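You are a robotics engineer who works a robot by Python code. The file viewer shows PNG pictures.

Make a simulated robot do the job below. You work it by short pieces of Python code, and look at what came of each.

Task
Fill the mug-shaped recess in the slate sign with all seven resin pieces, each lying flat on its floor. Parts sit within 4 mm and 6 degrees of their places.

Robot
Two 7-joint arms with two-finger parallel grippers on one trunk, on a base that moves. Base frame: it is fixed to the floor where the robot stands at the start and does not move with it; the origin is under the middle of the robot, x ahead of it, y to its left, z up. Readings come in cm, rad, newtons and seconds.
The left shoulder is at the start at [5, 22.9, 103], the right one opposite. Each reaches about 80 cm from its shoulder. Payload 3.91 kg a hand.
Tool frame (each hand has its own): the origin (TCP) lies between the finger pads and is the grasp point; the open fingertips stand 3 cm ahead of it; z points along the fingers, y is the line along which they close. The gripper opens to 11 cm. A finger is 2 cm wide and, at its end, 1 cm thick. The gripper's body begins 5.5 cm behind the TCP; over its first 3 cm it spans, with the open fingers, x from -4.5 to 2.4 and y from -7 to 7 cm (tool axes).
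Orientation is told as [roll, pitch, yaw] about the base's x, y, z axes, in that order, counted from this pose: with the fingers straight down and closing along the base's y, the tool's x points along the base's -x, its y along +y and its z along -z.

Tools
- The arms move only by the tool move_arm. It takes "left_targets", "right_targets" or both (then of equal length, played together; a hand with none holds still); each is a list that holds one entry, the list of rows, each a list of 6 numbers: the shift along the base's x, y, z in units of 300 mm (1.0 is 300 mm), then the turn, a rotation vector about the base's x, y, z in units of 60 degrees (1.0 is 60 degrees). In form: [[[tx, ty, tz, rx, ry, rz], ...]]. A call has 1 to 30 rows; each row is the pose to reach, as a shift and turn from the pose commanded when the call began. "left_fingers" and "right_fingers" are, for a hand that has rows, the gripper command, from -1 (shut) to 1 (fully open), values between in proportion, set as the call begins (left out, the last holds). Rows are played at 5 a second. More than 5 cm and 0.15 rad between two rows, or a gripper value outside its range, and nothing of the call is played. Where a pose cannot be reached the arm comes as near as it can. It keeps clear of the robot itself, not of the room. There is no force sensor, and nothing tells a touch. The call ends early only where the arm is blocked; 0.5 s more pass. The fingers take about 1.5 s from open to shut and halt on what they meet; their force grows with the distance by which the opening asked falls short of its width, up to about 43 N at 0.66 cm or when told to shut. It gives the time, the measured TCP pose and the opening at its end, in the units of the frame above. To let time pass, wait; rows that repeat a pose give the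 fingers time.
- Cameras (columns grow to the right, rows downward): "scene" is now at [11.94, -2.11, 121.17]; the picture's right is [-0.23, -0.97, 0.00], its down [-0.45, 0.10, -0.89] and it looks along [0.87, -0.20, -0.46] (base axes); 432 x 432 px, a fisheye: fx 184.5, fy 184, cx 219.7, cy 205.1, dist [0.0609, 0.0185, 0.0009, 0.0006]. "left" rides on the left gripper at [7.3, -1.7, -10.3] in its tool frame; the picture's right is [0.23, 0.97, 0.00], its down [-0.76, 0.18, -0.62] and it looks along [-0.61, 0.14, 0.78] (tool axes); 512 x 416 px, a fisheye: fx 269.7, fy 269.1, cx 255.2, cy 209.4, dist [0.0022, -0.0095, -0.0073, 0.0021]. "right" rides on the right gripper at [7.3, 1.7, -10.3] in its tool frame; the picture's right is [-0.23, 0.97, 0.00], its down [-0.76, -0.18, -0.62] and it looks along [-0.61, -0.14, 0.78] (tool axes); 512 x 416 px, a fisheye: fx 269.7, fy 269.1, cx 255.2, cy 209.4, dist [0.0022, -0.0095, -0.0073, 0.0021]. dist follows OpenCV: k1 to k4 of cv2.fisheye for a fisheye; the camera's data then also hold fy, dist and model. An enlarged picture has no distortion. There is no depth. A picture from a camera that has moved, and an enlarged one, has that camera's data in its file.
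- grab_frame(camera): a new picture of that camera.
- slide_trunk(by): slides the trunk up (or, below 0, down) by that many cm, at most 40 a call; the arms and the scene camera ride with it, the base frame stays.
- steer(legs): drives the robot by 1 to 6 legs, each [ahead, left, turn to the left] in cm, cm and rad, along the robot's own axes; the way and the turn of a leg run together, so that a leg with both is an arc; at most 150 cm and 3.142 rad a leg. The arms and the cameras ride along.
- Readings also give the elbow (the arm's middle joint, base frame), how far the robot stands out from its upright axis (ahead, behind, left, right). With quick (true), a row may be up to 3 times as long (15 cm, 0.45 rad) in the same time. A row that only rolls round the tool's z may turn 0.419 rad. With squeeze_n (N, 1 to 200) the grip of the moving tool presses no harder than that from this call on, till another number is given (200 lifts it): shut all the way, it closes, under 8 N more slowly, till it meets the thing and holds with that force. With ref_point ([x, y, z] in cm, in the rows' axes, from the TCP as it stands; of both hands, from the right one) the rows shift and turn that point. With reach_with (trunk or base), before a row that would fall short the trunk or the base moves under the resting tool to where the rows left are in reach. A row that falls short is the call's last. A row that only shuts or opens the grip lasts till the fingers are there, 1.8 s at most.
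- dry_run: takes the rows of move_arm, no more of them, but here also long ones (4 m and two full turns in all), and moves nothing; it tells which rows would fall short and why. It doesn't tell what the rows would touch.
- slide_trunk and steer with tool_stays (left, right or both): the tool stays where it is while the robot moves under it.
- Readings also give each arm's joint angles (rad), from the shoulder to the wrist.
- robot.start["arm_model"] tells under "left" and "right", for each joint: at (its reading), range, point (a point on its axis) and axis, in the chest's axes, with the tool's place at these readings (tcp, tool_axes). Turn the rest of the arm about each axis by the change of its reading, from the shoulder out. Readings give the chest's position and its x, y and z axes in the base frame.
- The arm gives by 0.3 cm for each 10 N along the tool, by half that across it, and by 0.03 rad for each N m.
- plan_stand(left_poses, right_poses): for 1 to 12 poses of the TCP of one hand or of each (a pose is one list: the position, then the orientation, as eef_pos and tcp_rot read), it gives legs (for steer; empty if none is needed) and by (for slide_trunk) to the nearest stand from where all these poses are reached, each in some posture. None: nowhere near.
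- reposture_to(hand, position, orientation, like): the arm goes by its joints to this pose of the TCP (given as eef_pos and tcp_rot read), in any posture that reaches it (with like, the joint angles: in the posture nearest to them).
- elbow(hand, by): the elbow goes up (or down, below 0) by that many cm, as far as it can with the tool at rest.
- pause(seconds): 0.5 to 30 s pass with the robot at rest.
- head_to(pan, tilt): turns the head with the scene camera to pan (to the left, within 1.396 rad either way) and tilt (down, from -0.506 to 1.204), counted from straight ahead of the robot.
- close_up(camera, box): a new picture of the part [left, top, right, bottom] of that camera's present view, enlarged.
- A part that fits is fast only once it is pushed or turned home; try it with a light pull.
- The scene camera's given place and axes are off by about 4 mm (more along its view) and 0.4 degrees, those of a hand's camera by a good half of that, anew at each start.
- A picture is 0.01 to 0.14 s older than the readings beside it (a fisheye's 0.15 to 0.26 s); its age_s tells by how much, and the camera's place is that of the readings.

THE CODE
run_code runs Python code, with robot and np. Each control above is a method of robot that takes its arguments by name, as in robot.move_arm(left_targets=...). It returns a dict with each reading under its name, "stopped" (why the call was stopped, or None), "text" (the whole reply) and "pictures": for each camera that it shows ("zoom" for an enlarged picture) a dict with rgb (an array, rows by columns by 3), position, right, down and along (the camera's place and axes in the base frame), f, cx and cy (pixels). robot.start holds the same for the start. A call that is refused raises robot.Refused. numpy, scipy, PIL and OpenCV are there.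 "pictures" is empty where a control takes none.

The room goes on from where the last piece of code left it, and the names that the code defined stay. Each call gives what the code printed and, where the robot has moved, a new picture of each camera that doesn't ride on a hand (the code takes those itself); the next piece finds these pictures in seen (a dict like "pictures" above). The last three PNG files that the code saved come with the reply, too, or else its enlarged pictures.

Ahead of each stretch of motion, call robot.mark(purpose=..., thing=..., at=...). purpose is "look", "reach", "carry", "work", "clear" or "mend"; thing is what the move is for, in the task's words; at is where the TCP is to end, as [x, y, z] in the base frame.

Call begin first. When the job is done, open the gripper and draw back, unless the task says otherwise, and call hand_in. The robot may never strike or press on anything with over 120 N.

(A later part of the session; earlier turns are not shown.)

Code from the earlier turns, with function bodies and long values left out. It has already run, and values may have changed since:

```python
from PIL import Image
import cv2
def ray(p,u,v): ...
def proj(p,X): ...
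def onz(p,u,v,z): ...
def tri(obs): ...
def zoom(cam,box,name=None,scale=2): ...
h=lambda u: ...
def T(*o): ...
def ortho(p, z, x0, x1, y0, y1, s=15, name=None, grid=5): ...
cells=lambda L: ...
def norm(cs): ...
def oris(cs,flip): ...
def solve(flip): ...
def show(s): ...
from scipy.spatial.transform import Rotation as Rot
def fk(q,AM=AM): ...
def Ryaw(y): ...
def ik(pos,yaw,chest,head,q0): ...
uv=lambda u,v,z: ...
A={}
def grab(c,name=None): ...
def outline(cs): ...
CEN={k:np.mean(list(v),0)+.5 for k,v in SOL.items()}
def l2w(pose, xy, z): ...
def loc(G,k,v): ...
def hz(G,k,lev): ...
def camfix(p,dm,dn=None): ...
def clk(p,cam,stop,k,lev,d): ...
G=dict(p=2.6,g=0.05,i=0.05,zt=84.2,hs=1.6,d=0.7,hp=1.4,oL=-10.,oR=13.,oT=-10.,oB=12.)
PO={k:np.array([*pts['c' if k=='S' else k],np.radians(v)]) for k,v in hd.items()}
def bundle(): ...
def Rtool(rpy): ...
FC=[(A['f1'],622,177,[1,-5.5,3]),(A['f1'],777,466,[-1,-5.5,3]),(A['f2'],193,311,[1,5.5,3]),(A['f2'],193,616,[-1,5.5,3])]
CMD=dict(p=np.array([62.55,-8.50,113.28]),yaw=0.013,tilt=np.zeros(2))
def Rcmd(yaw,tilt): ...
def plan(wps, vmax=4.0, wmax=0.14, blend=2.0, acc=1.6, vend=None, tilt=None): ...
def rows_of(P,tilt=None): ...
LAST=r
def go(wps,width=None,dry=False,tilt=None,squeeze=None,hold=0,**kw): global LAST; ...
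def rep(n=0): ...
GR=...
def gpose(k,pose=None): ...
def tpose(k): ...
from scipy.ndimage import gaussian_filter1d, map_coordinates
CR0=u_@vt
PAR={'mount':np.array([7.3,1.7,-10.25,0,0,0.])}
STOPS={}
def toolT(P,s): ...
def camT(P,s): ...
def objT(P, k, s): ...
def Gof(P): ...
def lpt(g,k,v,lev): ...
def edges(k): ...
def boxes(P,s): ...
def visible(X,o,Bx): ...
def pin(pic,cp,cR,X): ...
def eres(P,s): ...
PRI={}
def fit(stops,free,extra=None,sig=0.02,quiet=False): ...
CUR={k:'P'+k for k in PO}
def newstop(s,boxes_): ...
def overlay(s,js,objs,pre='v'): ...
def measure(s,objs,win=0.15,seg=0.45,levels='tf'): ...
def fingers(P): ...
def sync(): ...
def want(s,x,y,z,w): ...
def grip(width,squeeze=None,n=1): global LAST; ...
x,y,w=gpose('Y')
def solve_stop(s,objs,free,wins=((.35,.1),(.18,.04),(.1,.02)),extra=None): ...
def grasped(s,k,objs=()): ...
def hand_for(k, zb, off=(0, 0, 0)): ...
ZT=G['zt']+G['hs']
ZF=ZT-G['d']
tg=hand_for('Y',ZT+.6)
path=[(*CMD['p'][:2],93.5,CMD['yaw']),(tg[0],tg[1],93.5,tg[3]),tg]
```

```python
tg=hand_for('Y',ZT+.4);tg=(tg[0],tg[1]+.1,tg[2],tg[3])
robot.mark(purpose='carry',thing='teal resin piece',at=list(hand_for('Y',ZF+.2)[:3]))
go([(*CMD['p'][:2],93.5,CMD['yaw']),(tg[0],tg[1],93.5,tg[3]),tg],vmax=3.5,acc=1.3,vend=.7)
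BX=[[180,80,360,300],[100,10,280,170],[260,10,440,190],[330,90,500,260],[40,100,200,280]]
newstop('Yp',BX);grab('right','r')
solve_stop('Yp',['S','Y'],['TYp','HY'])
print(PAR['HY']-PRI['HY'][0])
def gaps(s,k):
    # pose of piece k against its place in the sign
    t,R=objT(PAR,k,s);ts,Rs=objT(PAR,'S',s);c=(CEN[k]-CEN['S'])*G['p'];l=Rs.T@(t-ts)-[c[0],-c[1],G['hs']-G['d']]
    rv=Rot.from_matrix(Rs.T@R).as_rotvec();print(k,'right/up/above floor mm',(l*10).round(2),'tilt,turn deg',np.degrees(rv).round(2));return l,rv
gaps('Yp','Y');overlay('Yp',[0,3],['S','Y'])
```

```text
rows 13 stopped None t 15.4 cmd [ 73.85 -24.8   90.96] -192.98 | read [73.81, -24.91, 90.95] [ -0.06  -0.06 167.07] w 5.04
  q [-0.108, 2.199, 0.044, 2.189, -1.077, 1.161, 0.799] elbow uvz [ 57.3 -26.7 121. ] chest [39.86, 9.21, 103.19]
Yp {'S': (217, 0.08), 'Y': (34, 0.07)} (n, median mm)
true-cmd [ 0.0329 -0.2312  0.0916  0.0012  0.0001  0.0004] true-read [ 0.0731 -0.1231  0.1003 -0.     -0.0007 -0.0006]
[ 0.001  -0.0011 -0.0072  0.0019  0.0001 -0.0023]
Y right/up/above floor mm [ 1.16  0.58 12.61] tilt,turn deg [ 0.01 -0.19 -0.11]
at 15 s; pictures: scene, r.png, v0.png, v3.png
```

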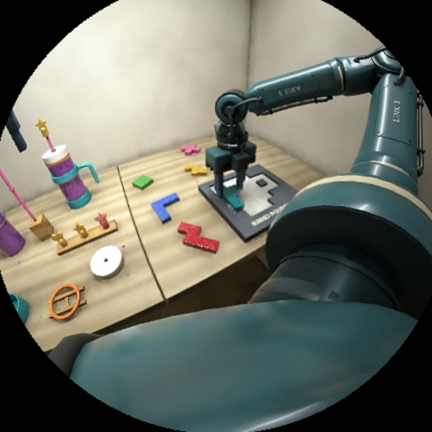

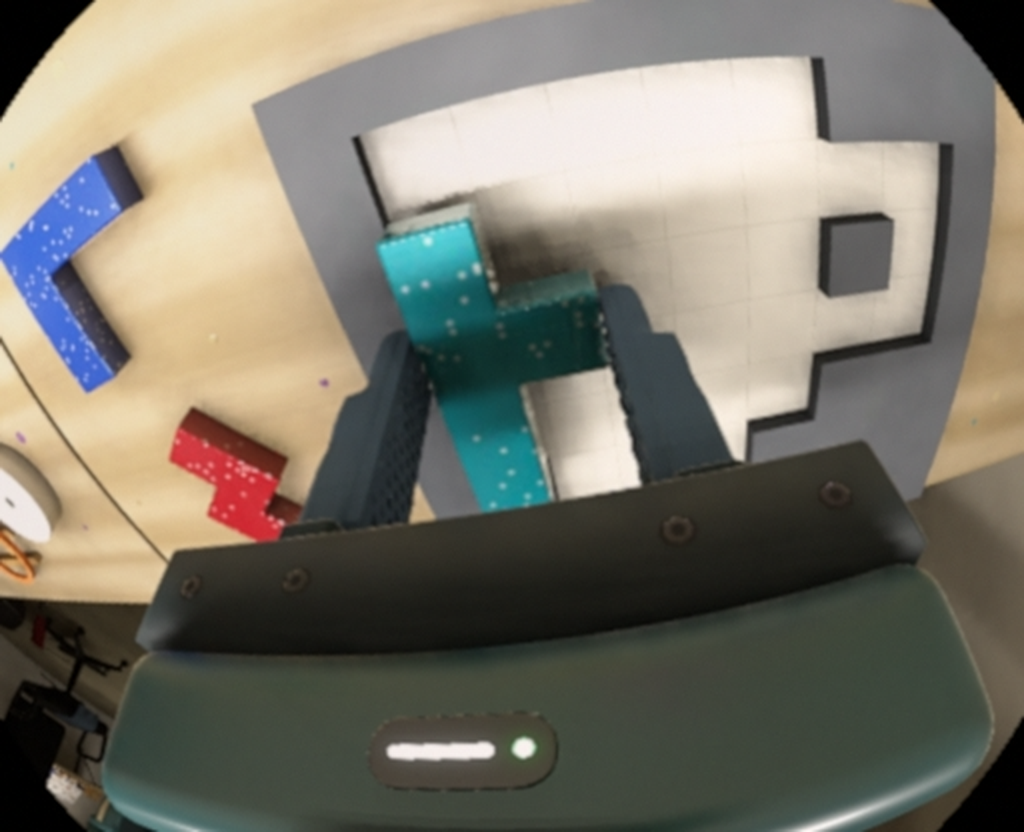

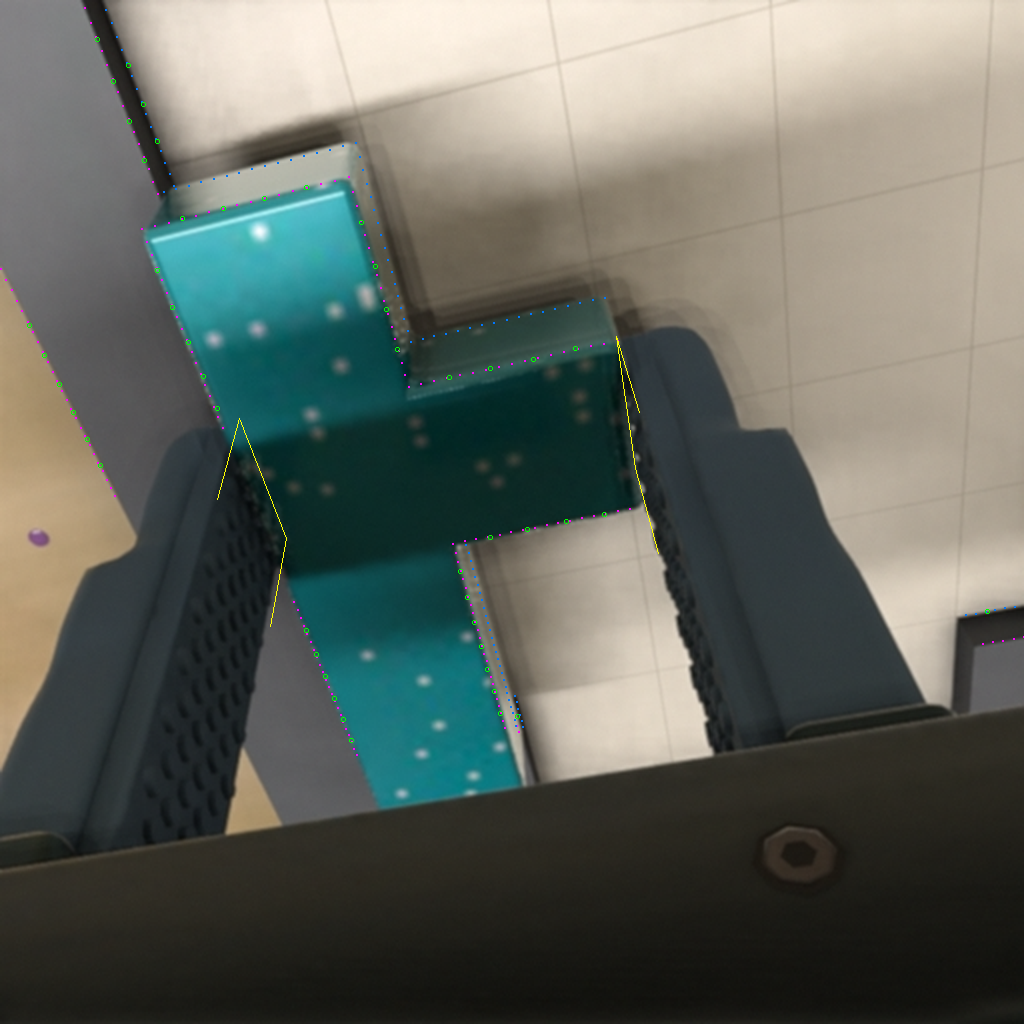

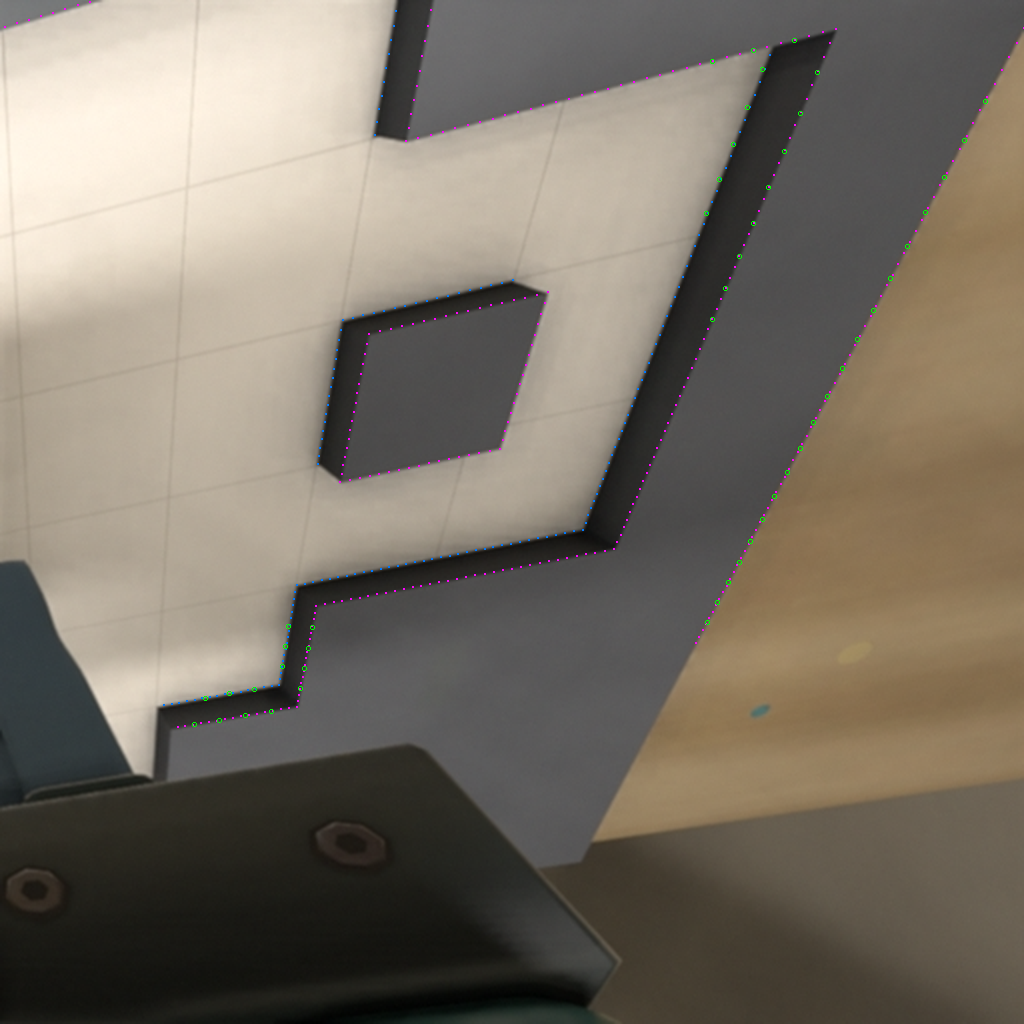

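```python
def lower(s,k,zrel,off=(0,0,0),zmid=None):
    l,rv=gaps(s,k);ts,Rs=objT(PAR,'S',s);t,R=objT(PAR,k,s);T_=PAR['T'+s]
    dw=off[2]-rv[2];d=Rs@(np.array([off[0],off[1],zrel])-l)
    arm=t-T_[:3];d=d-(Rot.from_euler('z',dw).apply(arm)-arm)
    p=CMD['p']+d;w=CMD['yaw']+dw
    zm=CMD['p'][2]-(0.25 if zmid is None else zmid)
    global LAST
    n=max(2,int(np.ceil((zm-p[2])/.4)))
    P=np.array([[p[0],p[1],z,w] for z in np.linspace(max(zm,p[2]),p[2],n+1)])
    LAST=robot.move_arm(right_targets=[rows_of(P)]);CMD['p']=p;CMD['yaw']=w;rep(len(P))
def check(s,k,objs=(),bx=None,free=()):
    newstop(s,BX if bx is None else bx)
    if STOPS['_last']: PAR['T'+s]=PAR['T'+STOPS['_last']]+STOPS[s]['cmd']-STOPS[STOPS['_last']]['cmd']
    solve_stop(s,['S',k,*objs],['T'+s,CUR[k],*free]);STOPS['_last']=s
    if CUR[k][0]=='H': print('slip',PAR['H'+k]-PRI['H'+k][0])
    return gaps(s,k)
STOPS['_last']='Yp'
lower('Yp','Y',0.25)
check('Yd','Y');overlay('Yd',[0],['S','Y'])
```

```text
Y right/up/above floor mm [ 1.16  0.58 12.61] tilt,turn deg [ 0.01 -0.19 -0.11]
rows 3 stopped None t 16.3 cmd [ 73.82 -24.67  89.95] -192.88 | read [73.75, -24.76, 90.17] [ -0.17   0.11 167.3 ] w 5.04
  q [-0.129, 2.194, 0.038, 2.196, -1.098, 1.136, 0.808] elbow uvz [ 57.1 -26.5 120.9] chest [39.8, 9.23, 103.21]
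Yd {'S': (204, 0.08), 'Y': (34, 0.07)} (n, median mm)
true-cmd [ 0.058  -0.288   0.1956  0.0012 -0.0012 -0.0011] true-read [ 0.1286 -0.2023 -0.0269 -0.0013  0.0015 -0.0042]
slip [ 0.0007 -0.0015 -0.0153  0.0012  0.0004 -0.0014]
Y right/up/above floor mm [0.47 0.43 3.45] tilt,turn deg [ 0.09 -0.13 -0.03]
at 16 s; pictures: scene, v0.png
```

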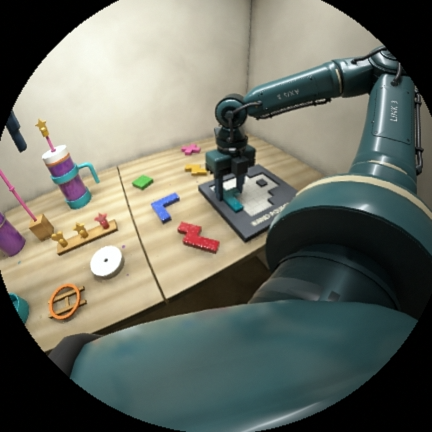

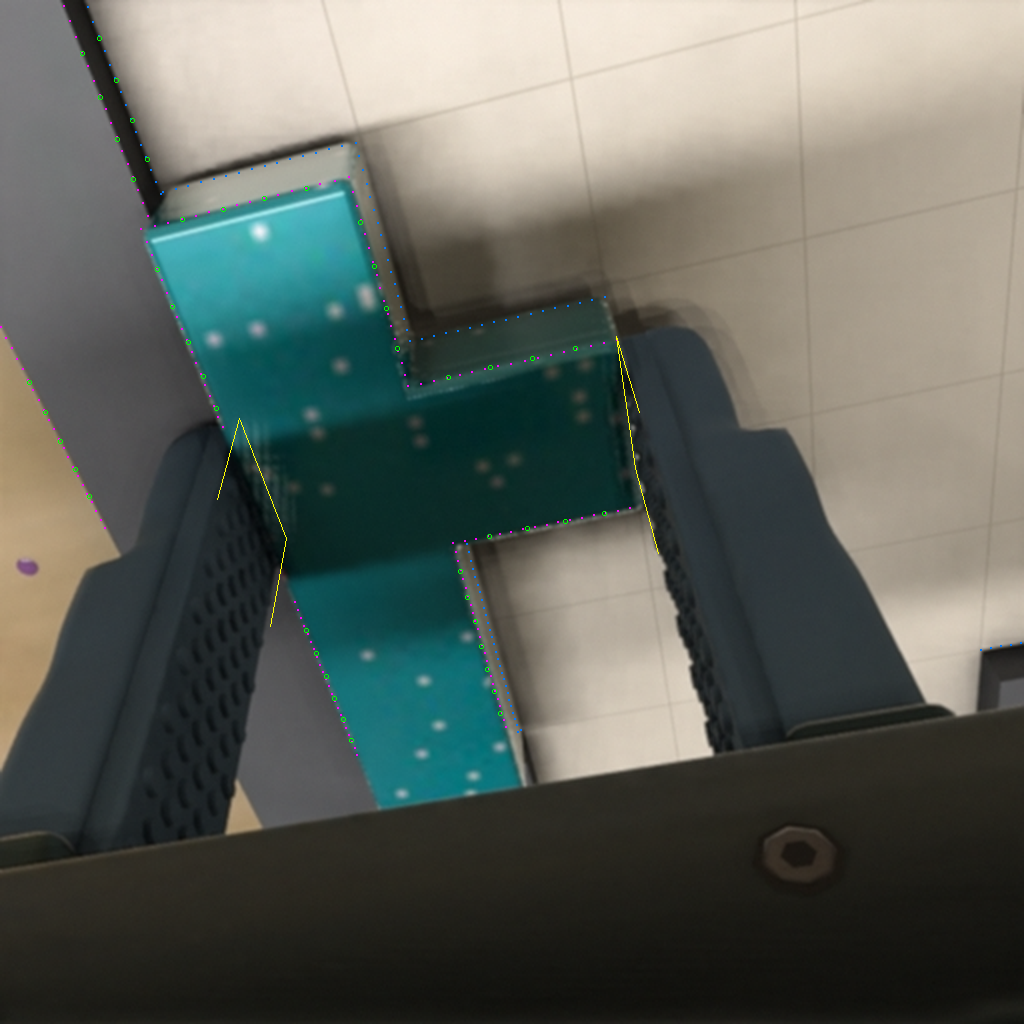

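```python
def seat(s,k,zrel,off=(0,0,0)):
    global LAST
    l,rv=gaps(s,k);ts,Rs=objT(PAR,'S',s);t,R=objT(PAR,k,s);T_=PAR['T'+s]
    dw=off[2]-rv[2];d=Rs@(np.array([off[0],off[1],zrel])-l);arm=t-T_[:3];d=d-(Rot.from_euler('z',dw).apply(arm)-arm)
    p=CMD['p']+d;w=CMD['yaw']+dw
    LAST=robot.move_arm(right_targets=[rows_of(np.array([[*p,w]]))]);CMD['p']=p;CMD['yaw']=w;rep(1)
def released(k):
    PAR['I'+k]=np.zeros(6);PRI['I'+k]=(np.zeros(6),np.array([.15,.15,1e-3,1e-4,1e-4,.03]));CUR[k]='I'+k
seat('Yd','Y',0.2)
robot.mark(purpose='clear',thing='teal resin piece',at=[*CMD['p'][:2],94.])
grip(7.0)
released('Y');check('Yr','Y');overlay('Yr',[0],['S','Y'])
```

```text
Y right/up/above floor mm [0.47 0.43 3.45] tilt,turn deg [ 0.09 -0.13 -0.03]
rows 1 stopped None t 16.7 cmd [ 73.79 -24.62  89.8 ] -192.84 | read [73.75, -24.76, 90.17] [ -0.17   0.11 167.3 ] w 5.04
  q [-0.127, 2.194, 0.038, 2.197, -1.1, 1.136, 0.81] elbow uvz [ 57.1 -26.5 120.9] chest [39.81, 9.21, 103.2]
rows 1 stopped None t 17.5 cmd [ 73.79 -24.62  89.8 ] -192.84 | read [73.75, -24.7, 90.16] [ -0.17   0.   167.3 ] w 6.99
  q [-0.129, 2.194, 0.038, 2.197, -1.098, 1.138, 0.808] elbow uvz [ 57.1 -26.5 120.9] chest [39.87, 9.23, 103.13]
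Yr {'S': (214, 0.08), 'Y': (47, 0.09)} (n, median mm)
true-cmd [ 0.0542 -0.3169  0.326   0.0032 -0.0008 -0.0014] true-read [ 0.094  -0.2357 -0.0315  0.0003 -0.0001 -0.0039]
Y right/up/above floor mm [0.67 0.11 0.  ] tilt,turn deg [ 0.   -0.   -0.42]
at 18 s; pictures: scene, v0.png
```

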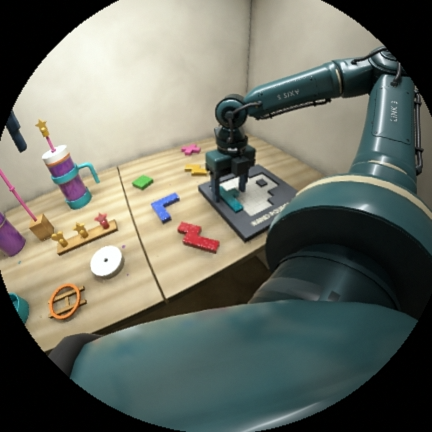

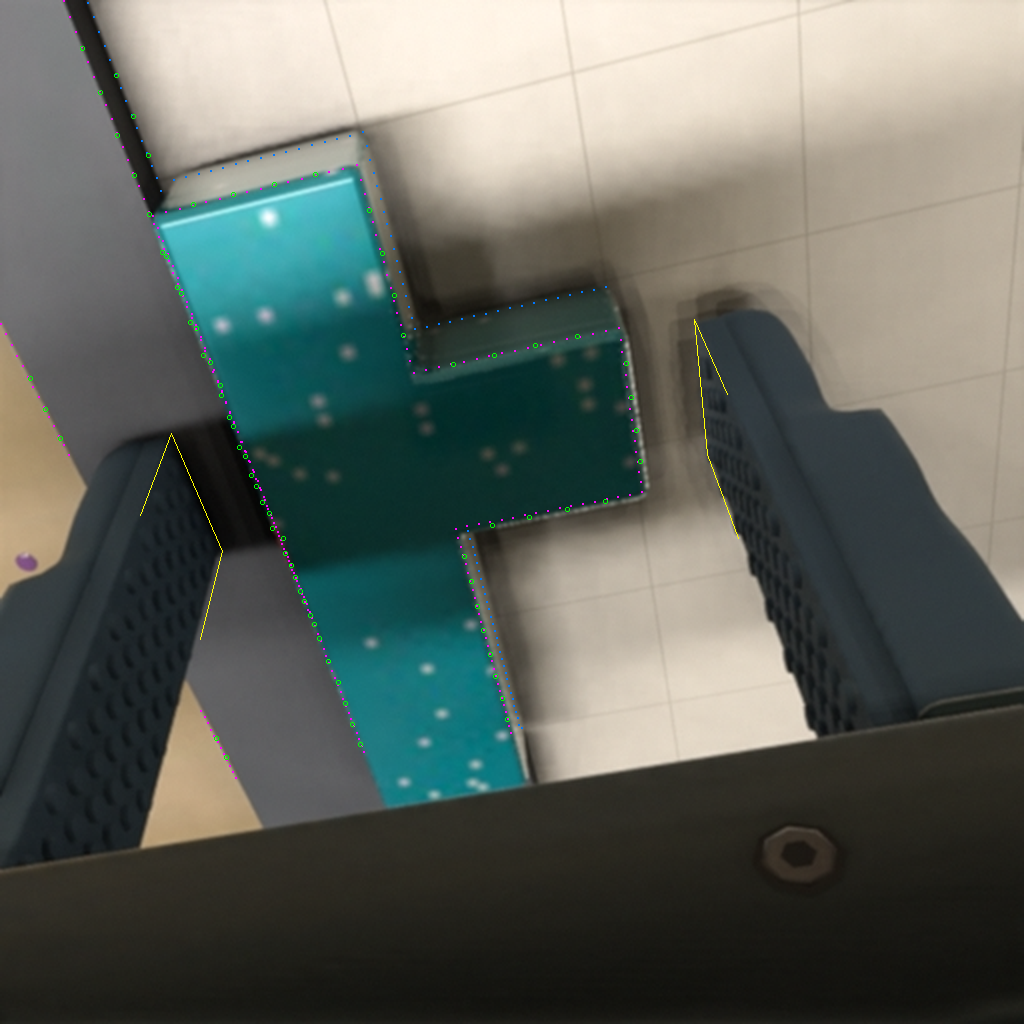

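```python
TIP=3.2
def reach(k,name,width,zh=93.7,up=93.7,dry=False,via=()):
    x,y,w=gpose(k)
    if not dry: robot.mark(purpose='reach',thing=name,at=[x,y,G['zt']+TIP+.75])
    path=[(*CMD['p'][:2],up,CMD['yaw']),*via,(x,y+.15,zh,w)]
    go(path,dry=dry,width=width,vmax=4,acc=1.5,vend=1.0)
reach('N','red resin piece',None,dry=True)
```

```text
21 every row is in reach
at 18 s; pictures: scene
```

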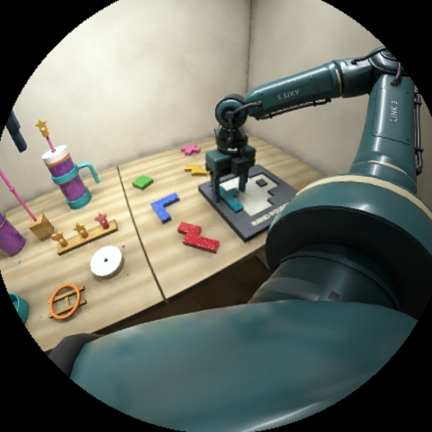

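```python
reach('N','red resin piece',None)
HB=[[170,60,350,260],[90,0,260,150],[260,0,430,150],[330,90,500,260],[30,90,200,280],[180,130,350,280]]
def hover(s,k,objs=(),free=(),sign=True,bx=None):
    newstop(s,HB if bx is None else bx);PAR['T'+s][:2]+=[.07,-.17]
    if not sign: PRI['T'+s]=(PAR['T'+s].copy(),np.r_[[1e-3]*2,.05,.001,.001,1e-4])
    PRI['P'+k]=(PAR['P'+k].copy(),np.array([1,1,1e-4,1e-5,1e-5,.1]));old=PAR['P'+k].copy()
    solve_stop(s,(['S'] if sign else [])+[k,*objs],['T'+s,'P'+k,*[CUR[o] for o in objs],*free],wins=((.45,.15),(.31,.08),(.18,.04),(.1,.02)))
    print(k,'pose',PAR['P'+k],'change',PAR['P'+k]-old);sync();STOPS['_last']=s
    for o in objs:
        if CUR[o][0]=='I': gaps(s,o)
grab('right','r')
hover('Nh','N',['Y','V']);overlay('Nh',[0,5],['S','N','Y','V'])
```

```text
rows 21 stopped None t 22.0 cmd [ 73.04 -10.57  93.7 ] -62.87 | read [73.02, -10.54, 93.77] [  0.    -0.23 -62.85] w 7.03
  q [-0.525, 2.332, 0.752, 2.262, -1.018, 1.234, -0.965] elbow uvz [ 64.2 -21.  121.7] chest [39.85, 9.25, 103.22]
Nh {'S': (30, 0.38), 'N': (55, 0.04), 'V': (39, 0.03)} (n, median mm)
true-cmd [-0.2401 -0.0358 -0.0067 -0.004  -0.0006 -0.0012] true-read [-0.2243 -0.0624 -0.0767 -0.0004  0.0012 -0.0015]
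N pose [ 69.8291 -10.2833  -0.       0.       0.       0.5071] change [-0.3506 -0.0041  0.     -0.     -0.      0.0336]
Y right/up/above floor mm [-0.  0. -0.] tilt,turn deg [0. 0. 0.]
at 22 s; pictures: scene, r.png, v0.png, v5.png
```

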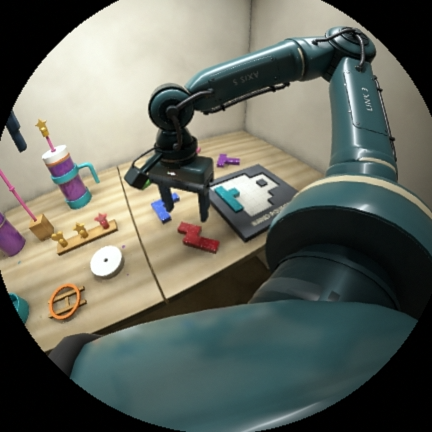

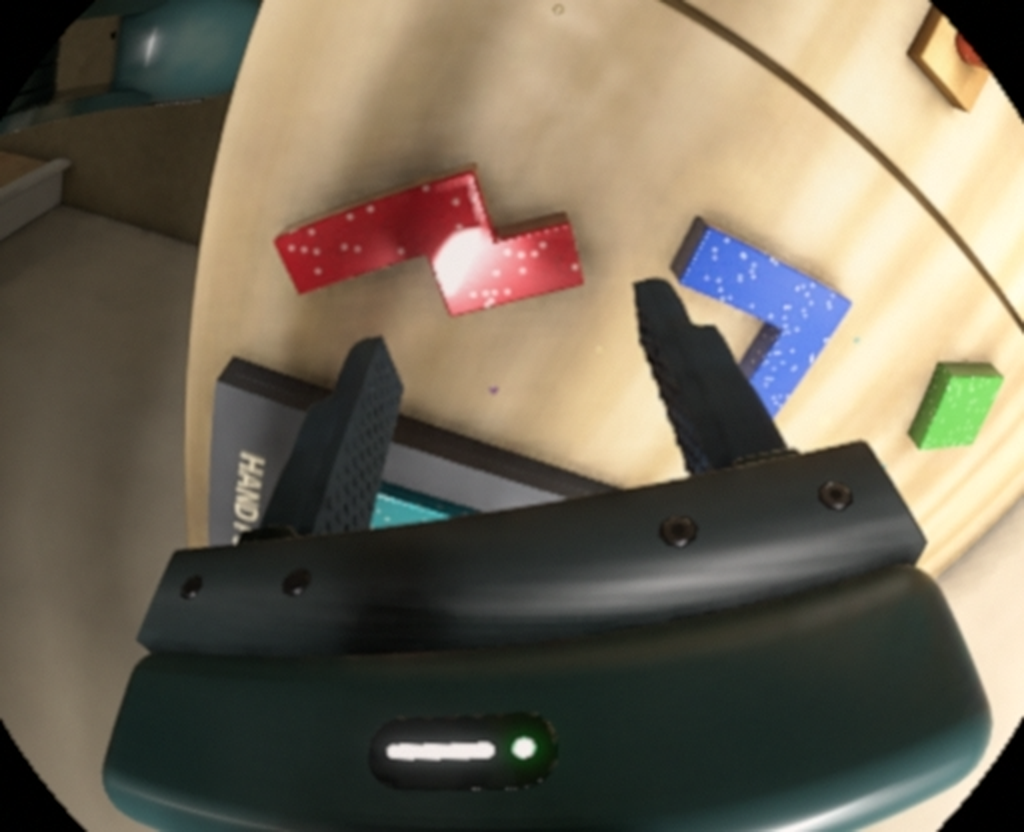

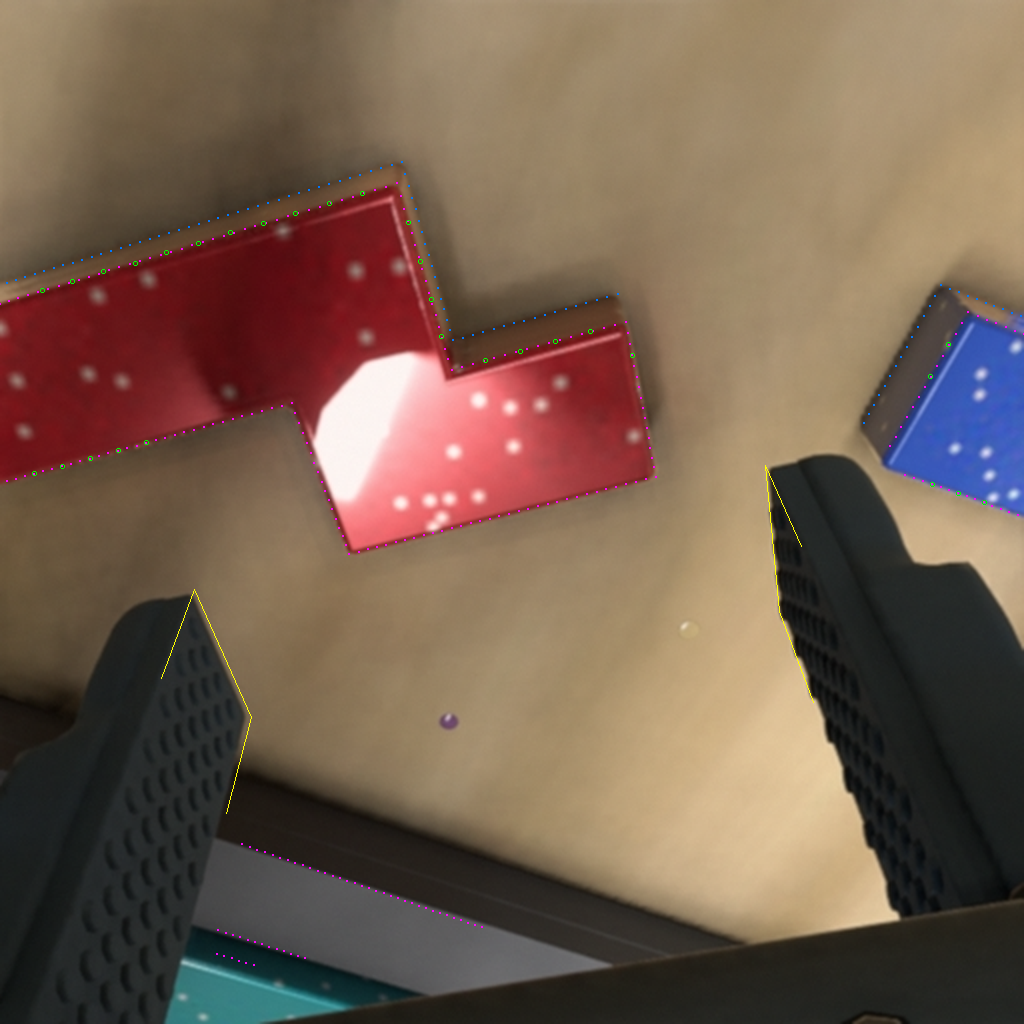

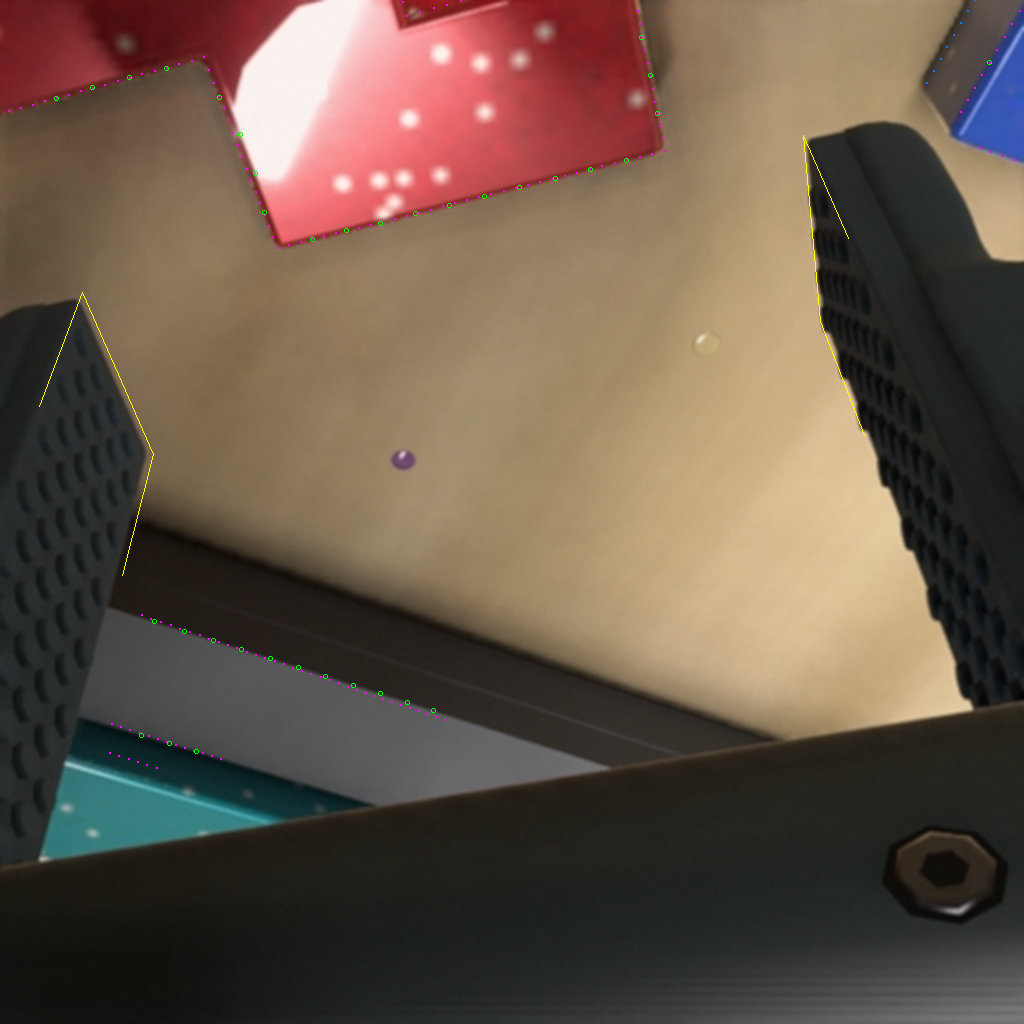

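```python
print(PAR['PV'],PAR['PV']-PRI['PV'][0]); print(PAR['TNh'],STOPS['Nh']['read'],STOPS['Nh']['cmd'])
s1b=zoom('scene',[195,155,312,250],'s1');s2b=zoom('scene',[125,165,228,260],'s2')
overlay('Nh',[4],['S','N','Y','V'])
```

```text
[ 83.536  -10.1571   0.      -0.      -0.       1.4761] [-0.2483  0.2893  0.     -0.     -0.      0.0315]
[ 72.7957 -10.6024  93.6933  -0.004   -0.0006  -1.0985] [ 73.02   -10.54    93.77    -0.0036  -0.0018  -1.097 ] [ 73.0358 -10.5666  93.7      0.       0.      -1.0973]
at 22 s; pictures: s1.png, s2.png, v4.png
```

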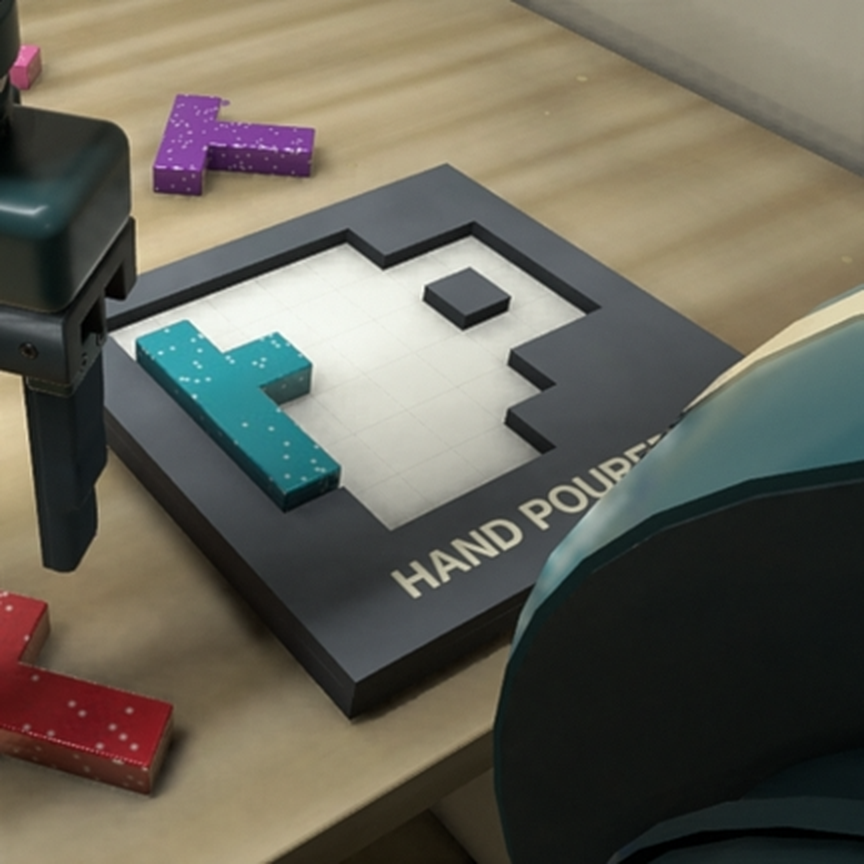

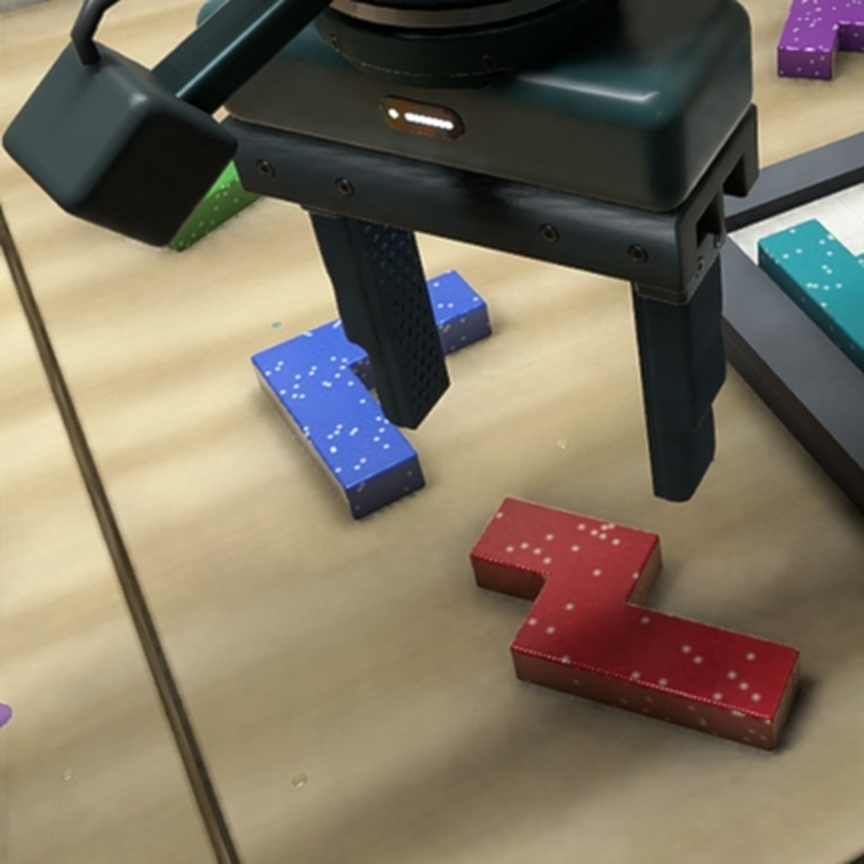

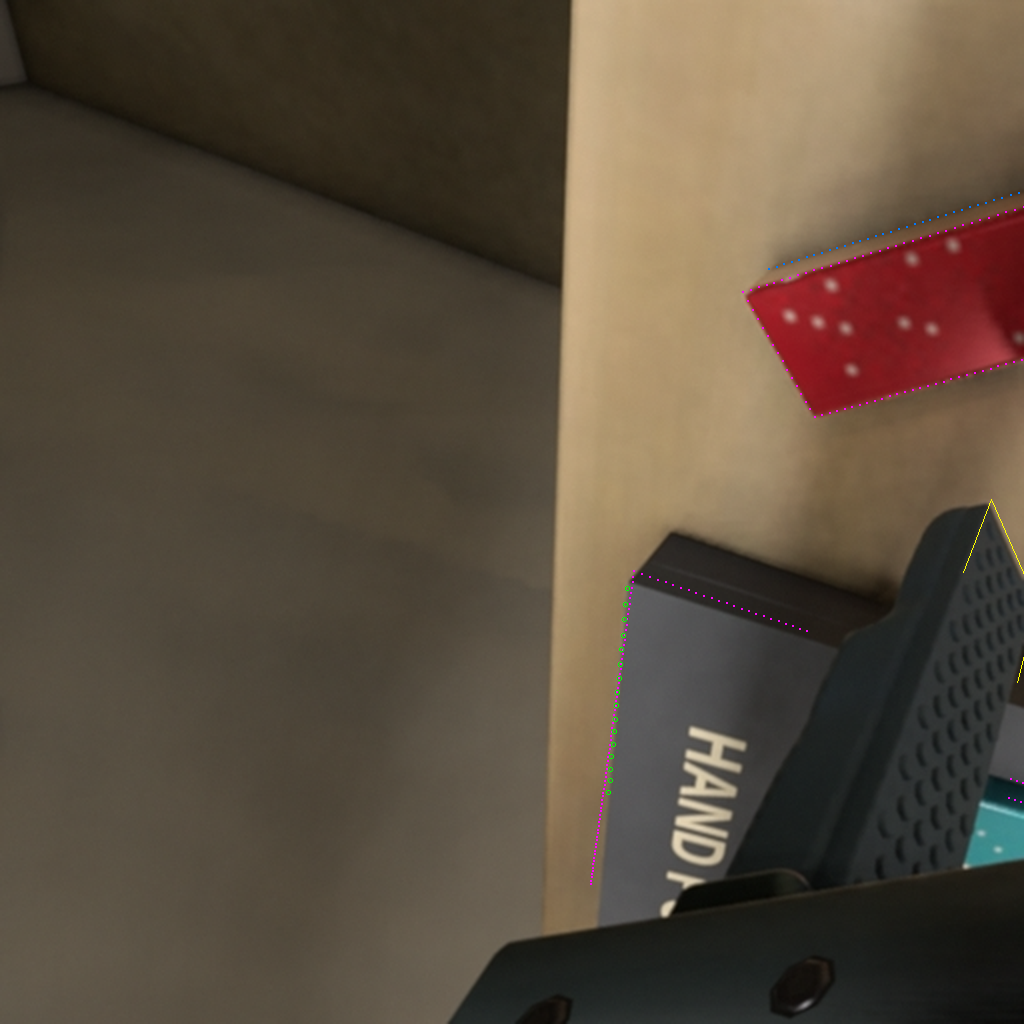

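```python
p2=zoom('right',HB[0]);p1=STOPS['Nh']['pics'][0]
print(p1['age_s'],p2['age_s'],np.abs(p1['rgb'].astype(float)-p2['rgb']).mean())
print([p['age_s'] for p in STOPS['Nh']['pics']])
for p in STOPS['Nh']['pics'][:2]+[p2]: print(p['position'],p['right'],p['along'])
print(camT(PAR,'Nh'))
Image.fromarray(np.hstack([p1['rgb'],p2['rgb']])).save('a.png')
for s in ['Yh','Yg','Yp','Yd','Yr']:
    p=STOPS[s]['pics'][0];cp,cR=camT(PAR,s);print(s,cp-p['position'],Rot.from_matrix(cR@np.stack([p['right'],p['down'],p['along']],1).T).as_rotvec())
```

```text
0.219 0.219 1.6738141377766926
[0.219, 0.219, 0.219, 0.219, 0.219, 0.219]
[ 71.16  -3.2  103.96] [0.9702 0.2426 0.0031] [ 0.1544 -0.6078 -0.779 ]
[ 71.16  -3.2  103.96] [0.9702 0.2426 0.0031] [ 0.1544 -0.6078 -0.779 ]
[ 71.16  -3.2  103.96] [0.9702 0.2426 0.0031] [ 0.1544 -0.6078 -0.779 ]
(array([ 70.893 ,  -3.2348, 103.8347]), array([[ 0.9712,  0.1838,  0.1515],
       [ 0.2382, -0.7569, -0.6085],
       [ 0.0028,  0.6271, -0.7789]]))
Yh [0.0922 0.1646 0.0811] [-0.0024 -0.0003  0.0002]
Yg [ 0.119  -0.1269 -0.0543] [-0.0029  0.001  -0.0052]
Yp [ 0.1847 -0.3447  0.0776] [-0.0019  0.0027 -0.0056]
Yd [ 0.0789 -0.122  -0.0314] [-0.0052  0.0025 -0.0073]
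Yr [ 0.0891 -0.1434 -0.0451] [-0.0034  0.0019 -0.0081]
at 22 s; pictures: a.png
```

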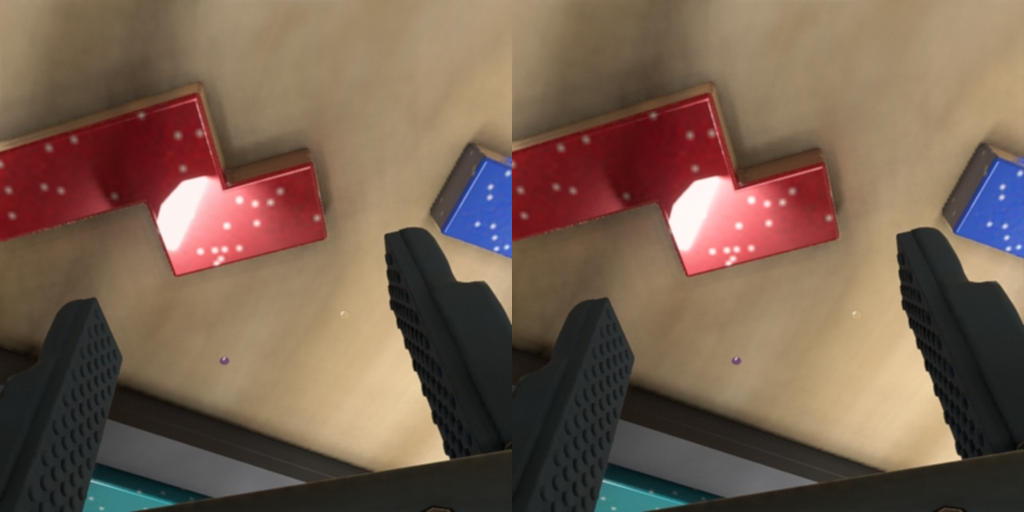

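```python
LAST=robot.pause(seconds=0.5);rep()
PAR['PN']=PRI['PN'][0].copy();PAR['PV']=PRI['PV'][0].copy()
hover('Nh2','N',['V'])
print(PAR['PV']-PRI['PV'][0]);p2=STOPS['Nh2']['pics'][0];print(np.abs(p1['rgb'].astype(float)-p2['rgb']).mean())
overlay('Nh2',[0,4],['S','N','Y','V'])
```

```text
rows 0 stopped None t 22.5 cmd [ 73.04 -10.57  93.7 ] -62.87 | read [73.0, -10.55, 93.76] [  0.    -0.23 -62.85] w 7.03
  q [-0.525, 2.33, 0.752, 2.262, -1.018, 1.234, -0.963] elbow uvz [ 64.2 -21.  121.7] chest [39.85, 9.25, 103.22]
Nh2 {'S': (43, 0.08), 'N': (55, 0.03), 'V': (33, 0.04)} (n, median mm)
true-cmd [ 0.0568 -0.0041 -0.0131 -0.0044 -0.0019 -0.0028] true-read [ 0.0926 -0.0207 -0.0731 -0.0008 -0.0001 -0.0031]
N pose [ 70.1535 -10.2573  -0.       0.       0.       0.4783] change [-0.0263  0.022  -0.      0.     -0.      0.0048]
[ 0.0781 -0.0761  0.     -0.     -0.      0.0032]
5.413950602213542
at 22 s; pictures: scene, v0.png, v4.png
```

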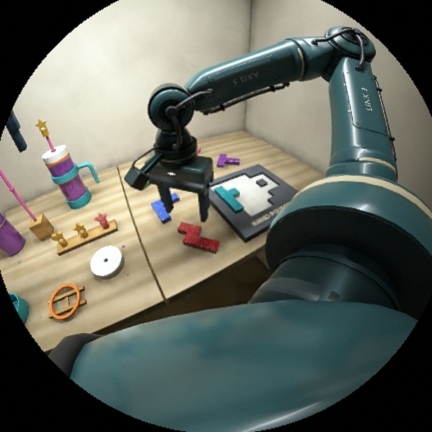

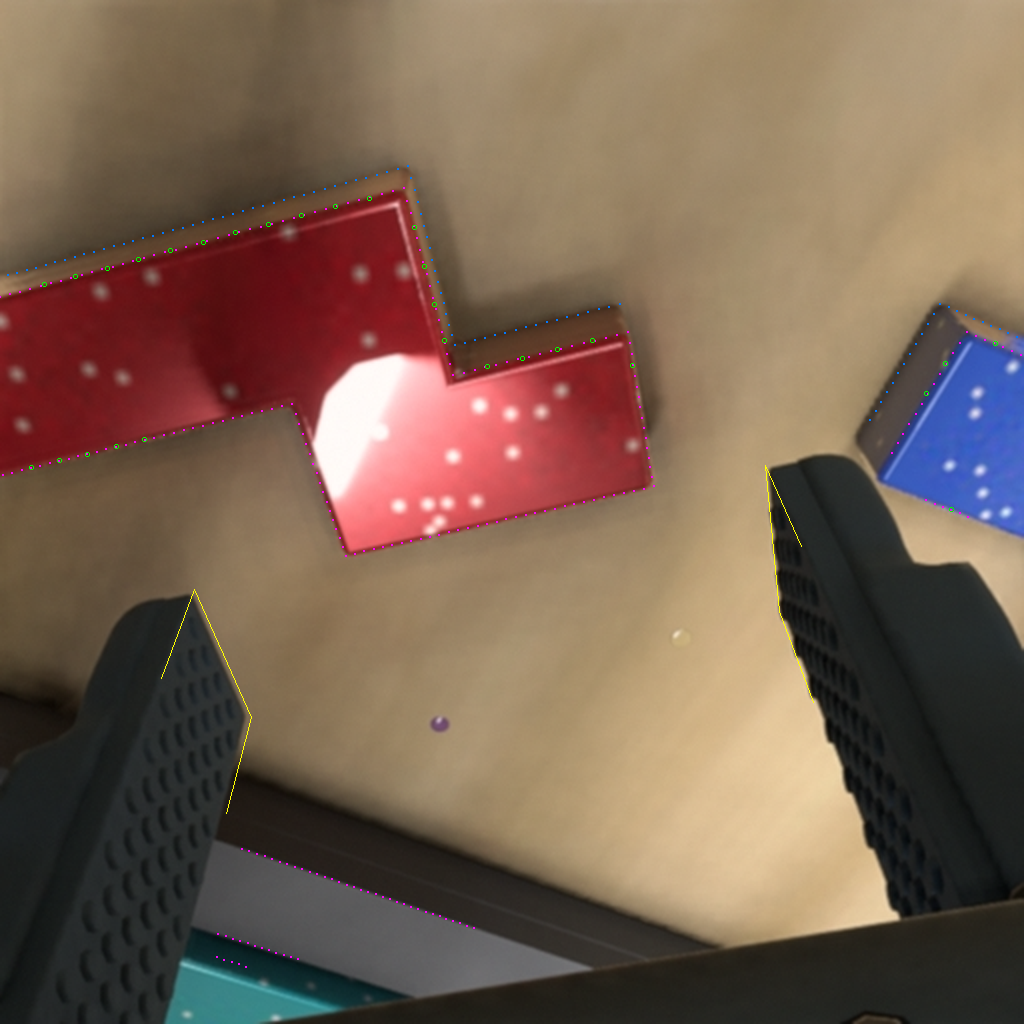

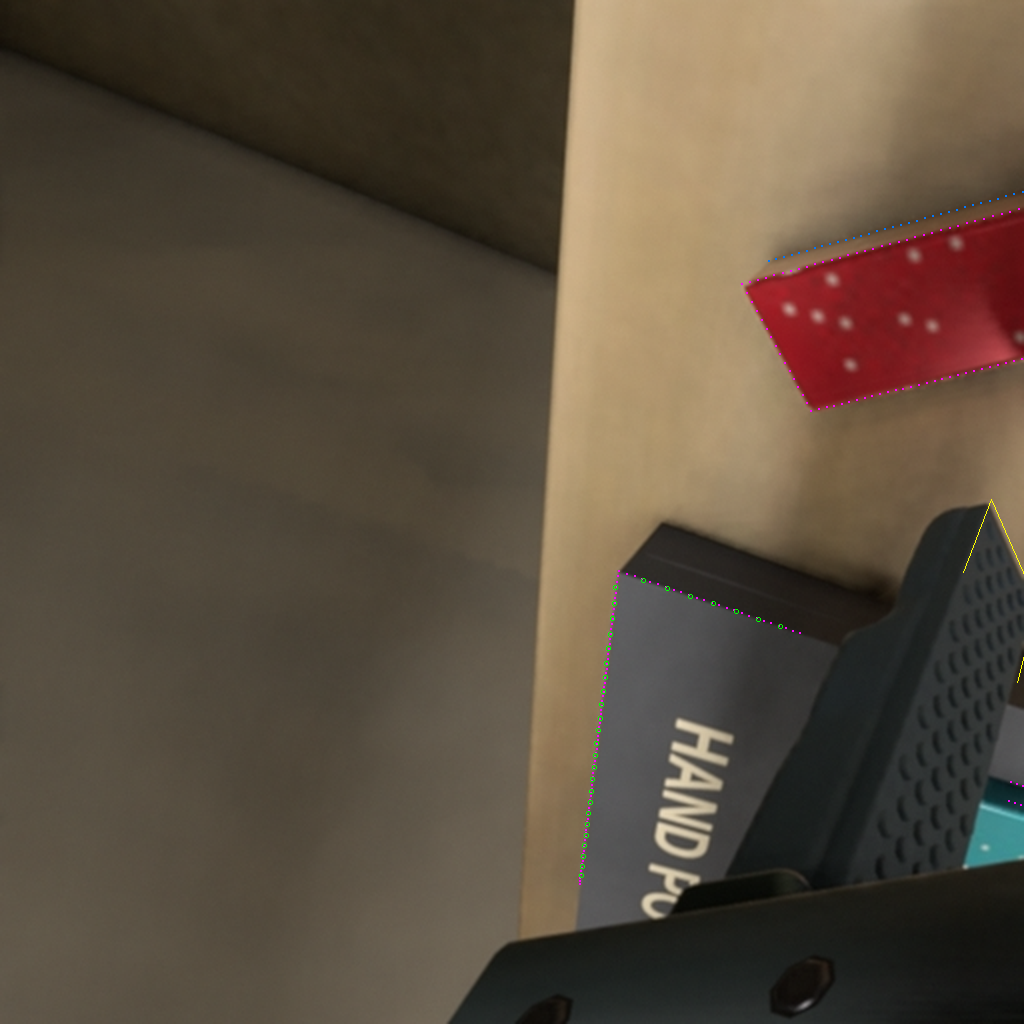

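```python
for s in ['Yh','Yp']: PRI['T'+s]=(PRI['T'+s][0],np.r_[[.3]*3,.003,.003,.03])
PAR['p']=np.array([2.6]);PRI['p']=(np.array([2.6]),np.array([.003]))
measure('Yr',['S','Y'],win=.1)
ss=['A','Yh','Yg','Yp','Yr','Nh2']
fit(ss,['T'+s for s in ss]+['PS','PY','QY','HY','IY','PN','PV','mount','zt','p','g','i','d','hp','oL','oR','oT','oB'],extra=fingers)
for k in ['PS','PN','PV','IY','mount','zt','p','g','i','d','hp']: print(k,PAR[k])
for s in ss: print(s,PAR['T'+s]-STOPS[s]['read'],PAR['T'+s]-STOPS[s]['cmd'])
print(PAR['TYr'][2]-PAR['zt'][0]-PAR['hs'][0],fingers(PAR))
sync();ZT=G['zt']+G['hs'];ZF=ZT-G['d']
```

```text
A {'S': (334, 0.05), 'Y': (49, 0.17), 'N': (55, 0.11), 'V': (48, 0.09)} (n, median mm)
Yh {'S': (300, 0.04), 'Y': (55, 0.04)} (n, median mm)
Yg {'S': (157, 0.02), 'Y': (34, 0.02)} (n, median mm)
Yp {'S': (217, 0.05), 'Y': (34, 0.07)} (n, median mm)
Yr {'S': (200, 0.03), 'Y': (40, 0.12)} (n, median mm)
Nh2 {'S': (43, 0.02), 'N': (55, 0.03), 'V': (33, 0.04)} (n, median mm)
PS [ 71.4812 -29.4941   0.      -0.       0.      -0.2139]
PN [ 70.0882 -10.1393  -0.       0.       0.       0.4792]
PV [ 83.7866 -10.3777   0.      -0.      -0.       1.4496]
IY [ 0.0558  0.005   0.     -0.     -0.     -0.0063]
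mount [  7.3958   1.6693 -10.1891  -0.0003  -0.0004   0.0039]
zt [85.0553]
p [2.5977]
g [0.0175]
i [0.0777]
d [0.785]
hp [1.2812]
A [-0.0911 -0.0517 -0.0035 -0.     -0.0015  0.0001] [-0.0411 -0.0217 -0.0135 -0.     -0.0005  0.0001]
Yh [ 0.084   0.3487  0.0767 -0.0015 -0.0008  0.0105] [ 0.1009  0.0689  0.0667  0.0034 -0.      0.01  ]
Yg [ 0.018  -0.0317 -0.0024  0.0001 -0.0009 -0.0006] [ 0.0708  0.0044 -0.0402  0.0029  0.0006  0.0014]
Yp [ 0.0179  0.0834  0.1437 -0.0004 -0.0005  0.004 ] [-0.0223 -0.0248  0.135   0.0008  0.0002  0.005 ]
Yr [ 0.0372 -0.0301  0.0186  0.0003  0.0002  0.0006] [-0.0026 -0.1113  0.3761  0.0033 -0.0005  0.0032]
Nh2 [ 0.0245  0.0684 -0.0236  0.0007 -0.0001 -0.0007] [-0.0113  0.0851  0.0364 -0.0029 -0.0019 -0.0005]
3.14800613986385 [ 0.6005  0.43    0.1744 -0.4237 -0.3285  0.0849 -0.3507  0.4333]
at 22 s; pictures: none, as the robot has not moved
```

```python
TIP=3.15
def pick(s,k,objs=(),sign=True,bx=None):
    x,y,w=gpose(k);tg=want(s,x,y,G['zt']+TIP+.76,w)
    go([tg],vmax=2.5,acc=1.0);grip(0,squeeze=20)
    s2=k+'g';newstop(s2,GB if bx is None else bx);PAR['T'+s2]=STOPS[s2]['read']+(PAR['T'+s]-STOPS[s]['read']);PRI['T'+s2]=(PAR['T'+s2].copy(),np.r_[[.08]*3,[.0012]*3])
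    grasped(s2,k,(['S'] if sign else [])+list(objs));STOPS['_last']=s2
GB=[[170,80,370,300],[90,20,270,200],[260,20,440,200],[330,90,500,260],[30,110,210,290]]
pick('Nh2','N',['V']);overlay('Ng',[0],['S','N','V'])
```

```text
rows 4 stopped None t 23.5 cmd [ 72.95 -10.64  88.93] -62.52 | read [72.84, -10.66, 88.91] [  0.    -0.17 -62.51] w 7.03
  q [-0.63, 2.34, 0.7, 2.311, -1.159, 1.122, -0.906] elbow uvz [ 66.5 -20.6 120.2] chest [39.9, 9.08, 103.01]
rows 1 stopped None t 25.2 cmd [ 72.95 -10.64  88.93] -62.52 | read [72.83, -10.66, 88.92] [  0.    -0.17 -62.51] w 5.03
  q [-0.63, 2.34, 0.7, 2.311, -1.157, 1.122, -0.906] elbow uvz [ 66.5 -20.6 120.2] chest [39.9, 9.08, 103.01]
Ng {'S': (20, 0.02), 'V': (31, 0.03), 'N': (47, 0.03)} (n, median mm)
true-cmd [-0.0619  0.0566  0.011  -0.0024 -0.0001  0.0006] true-read [0.0607 0.072  0.0199 0.0003 0.0012 0.0004]
moved by [-0.0693 -0.0151  0.     -0.      0.      0.0006] held [-1.7197 -2.3429 -3.8831  0.001   0.0022  1.5704] tip above bottom 0.8831146334385269
at 25 s; pictures: scene, v0.png
```

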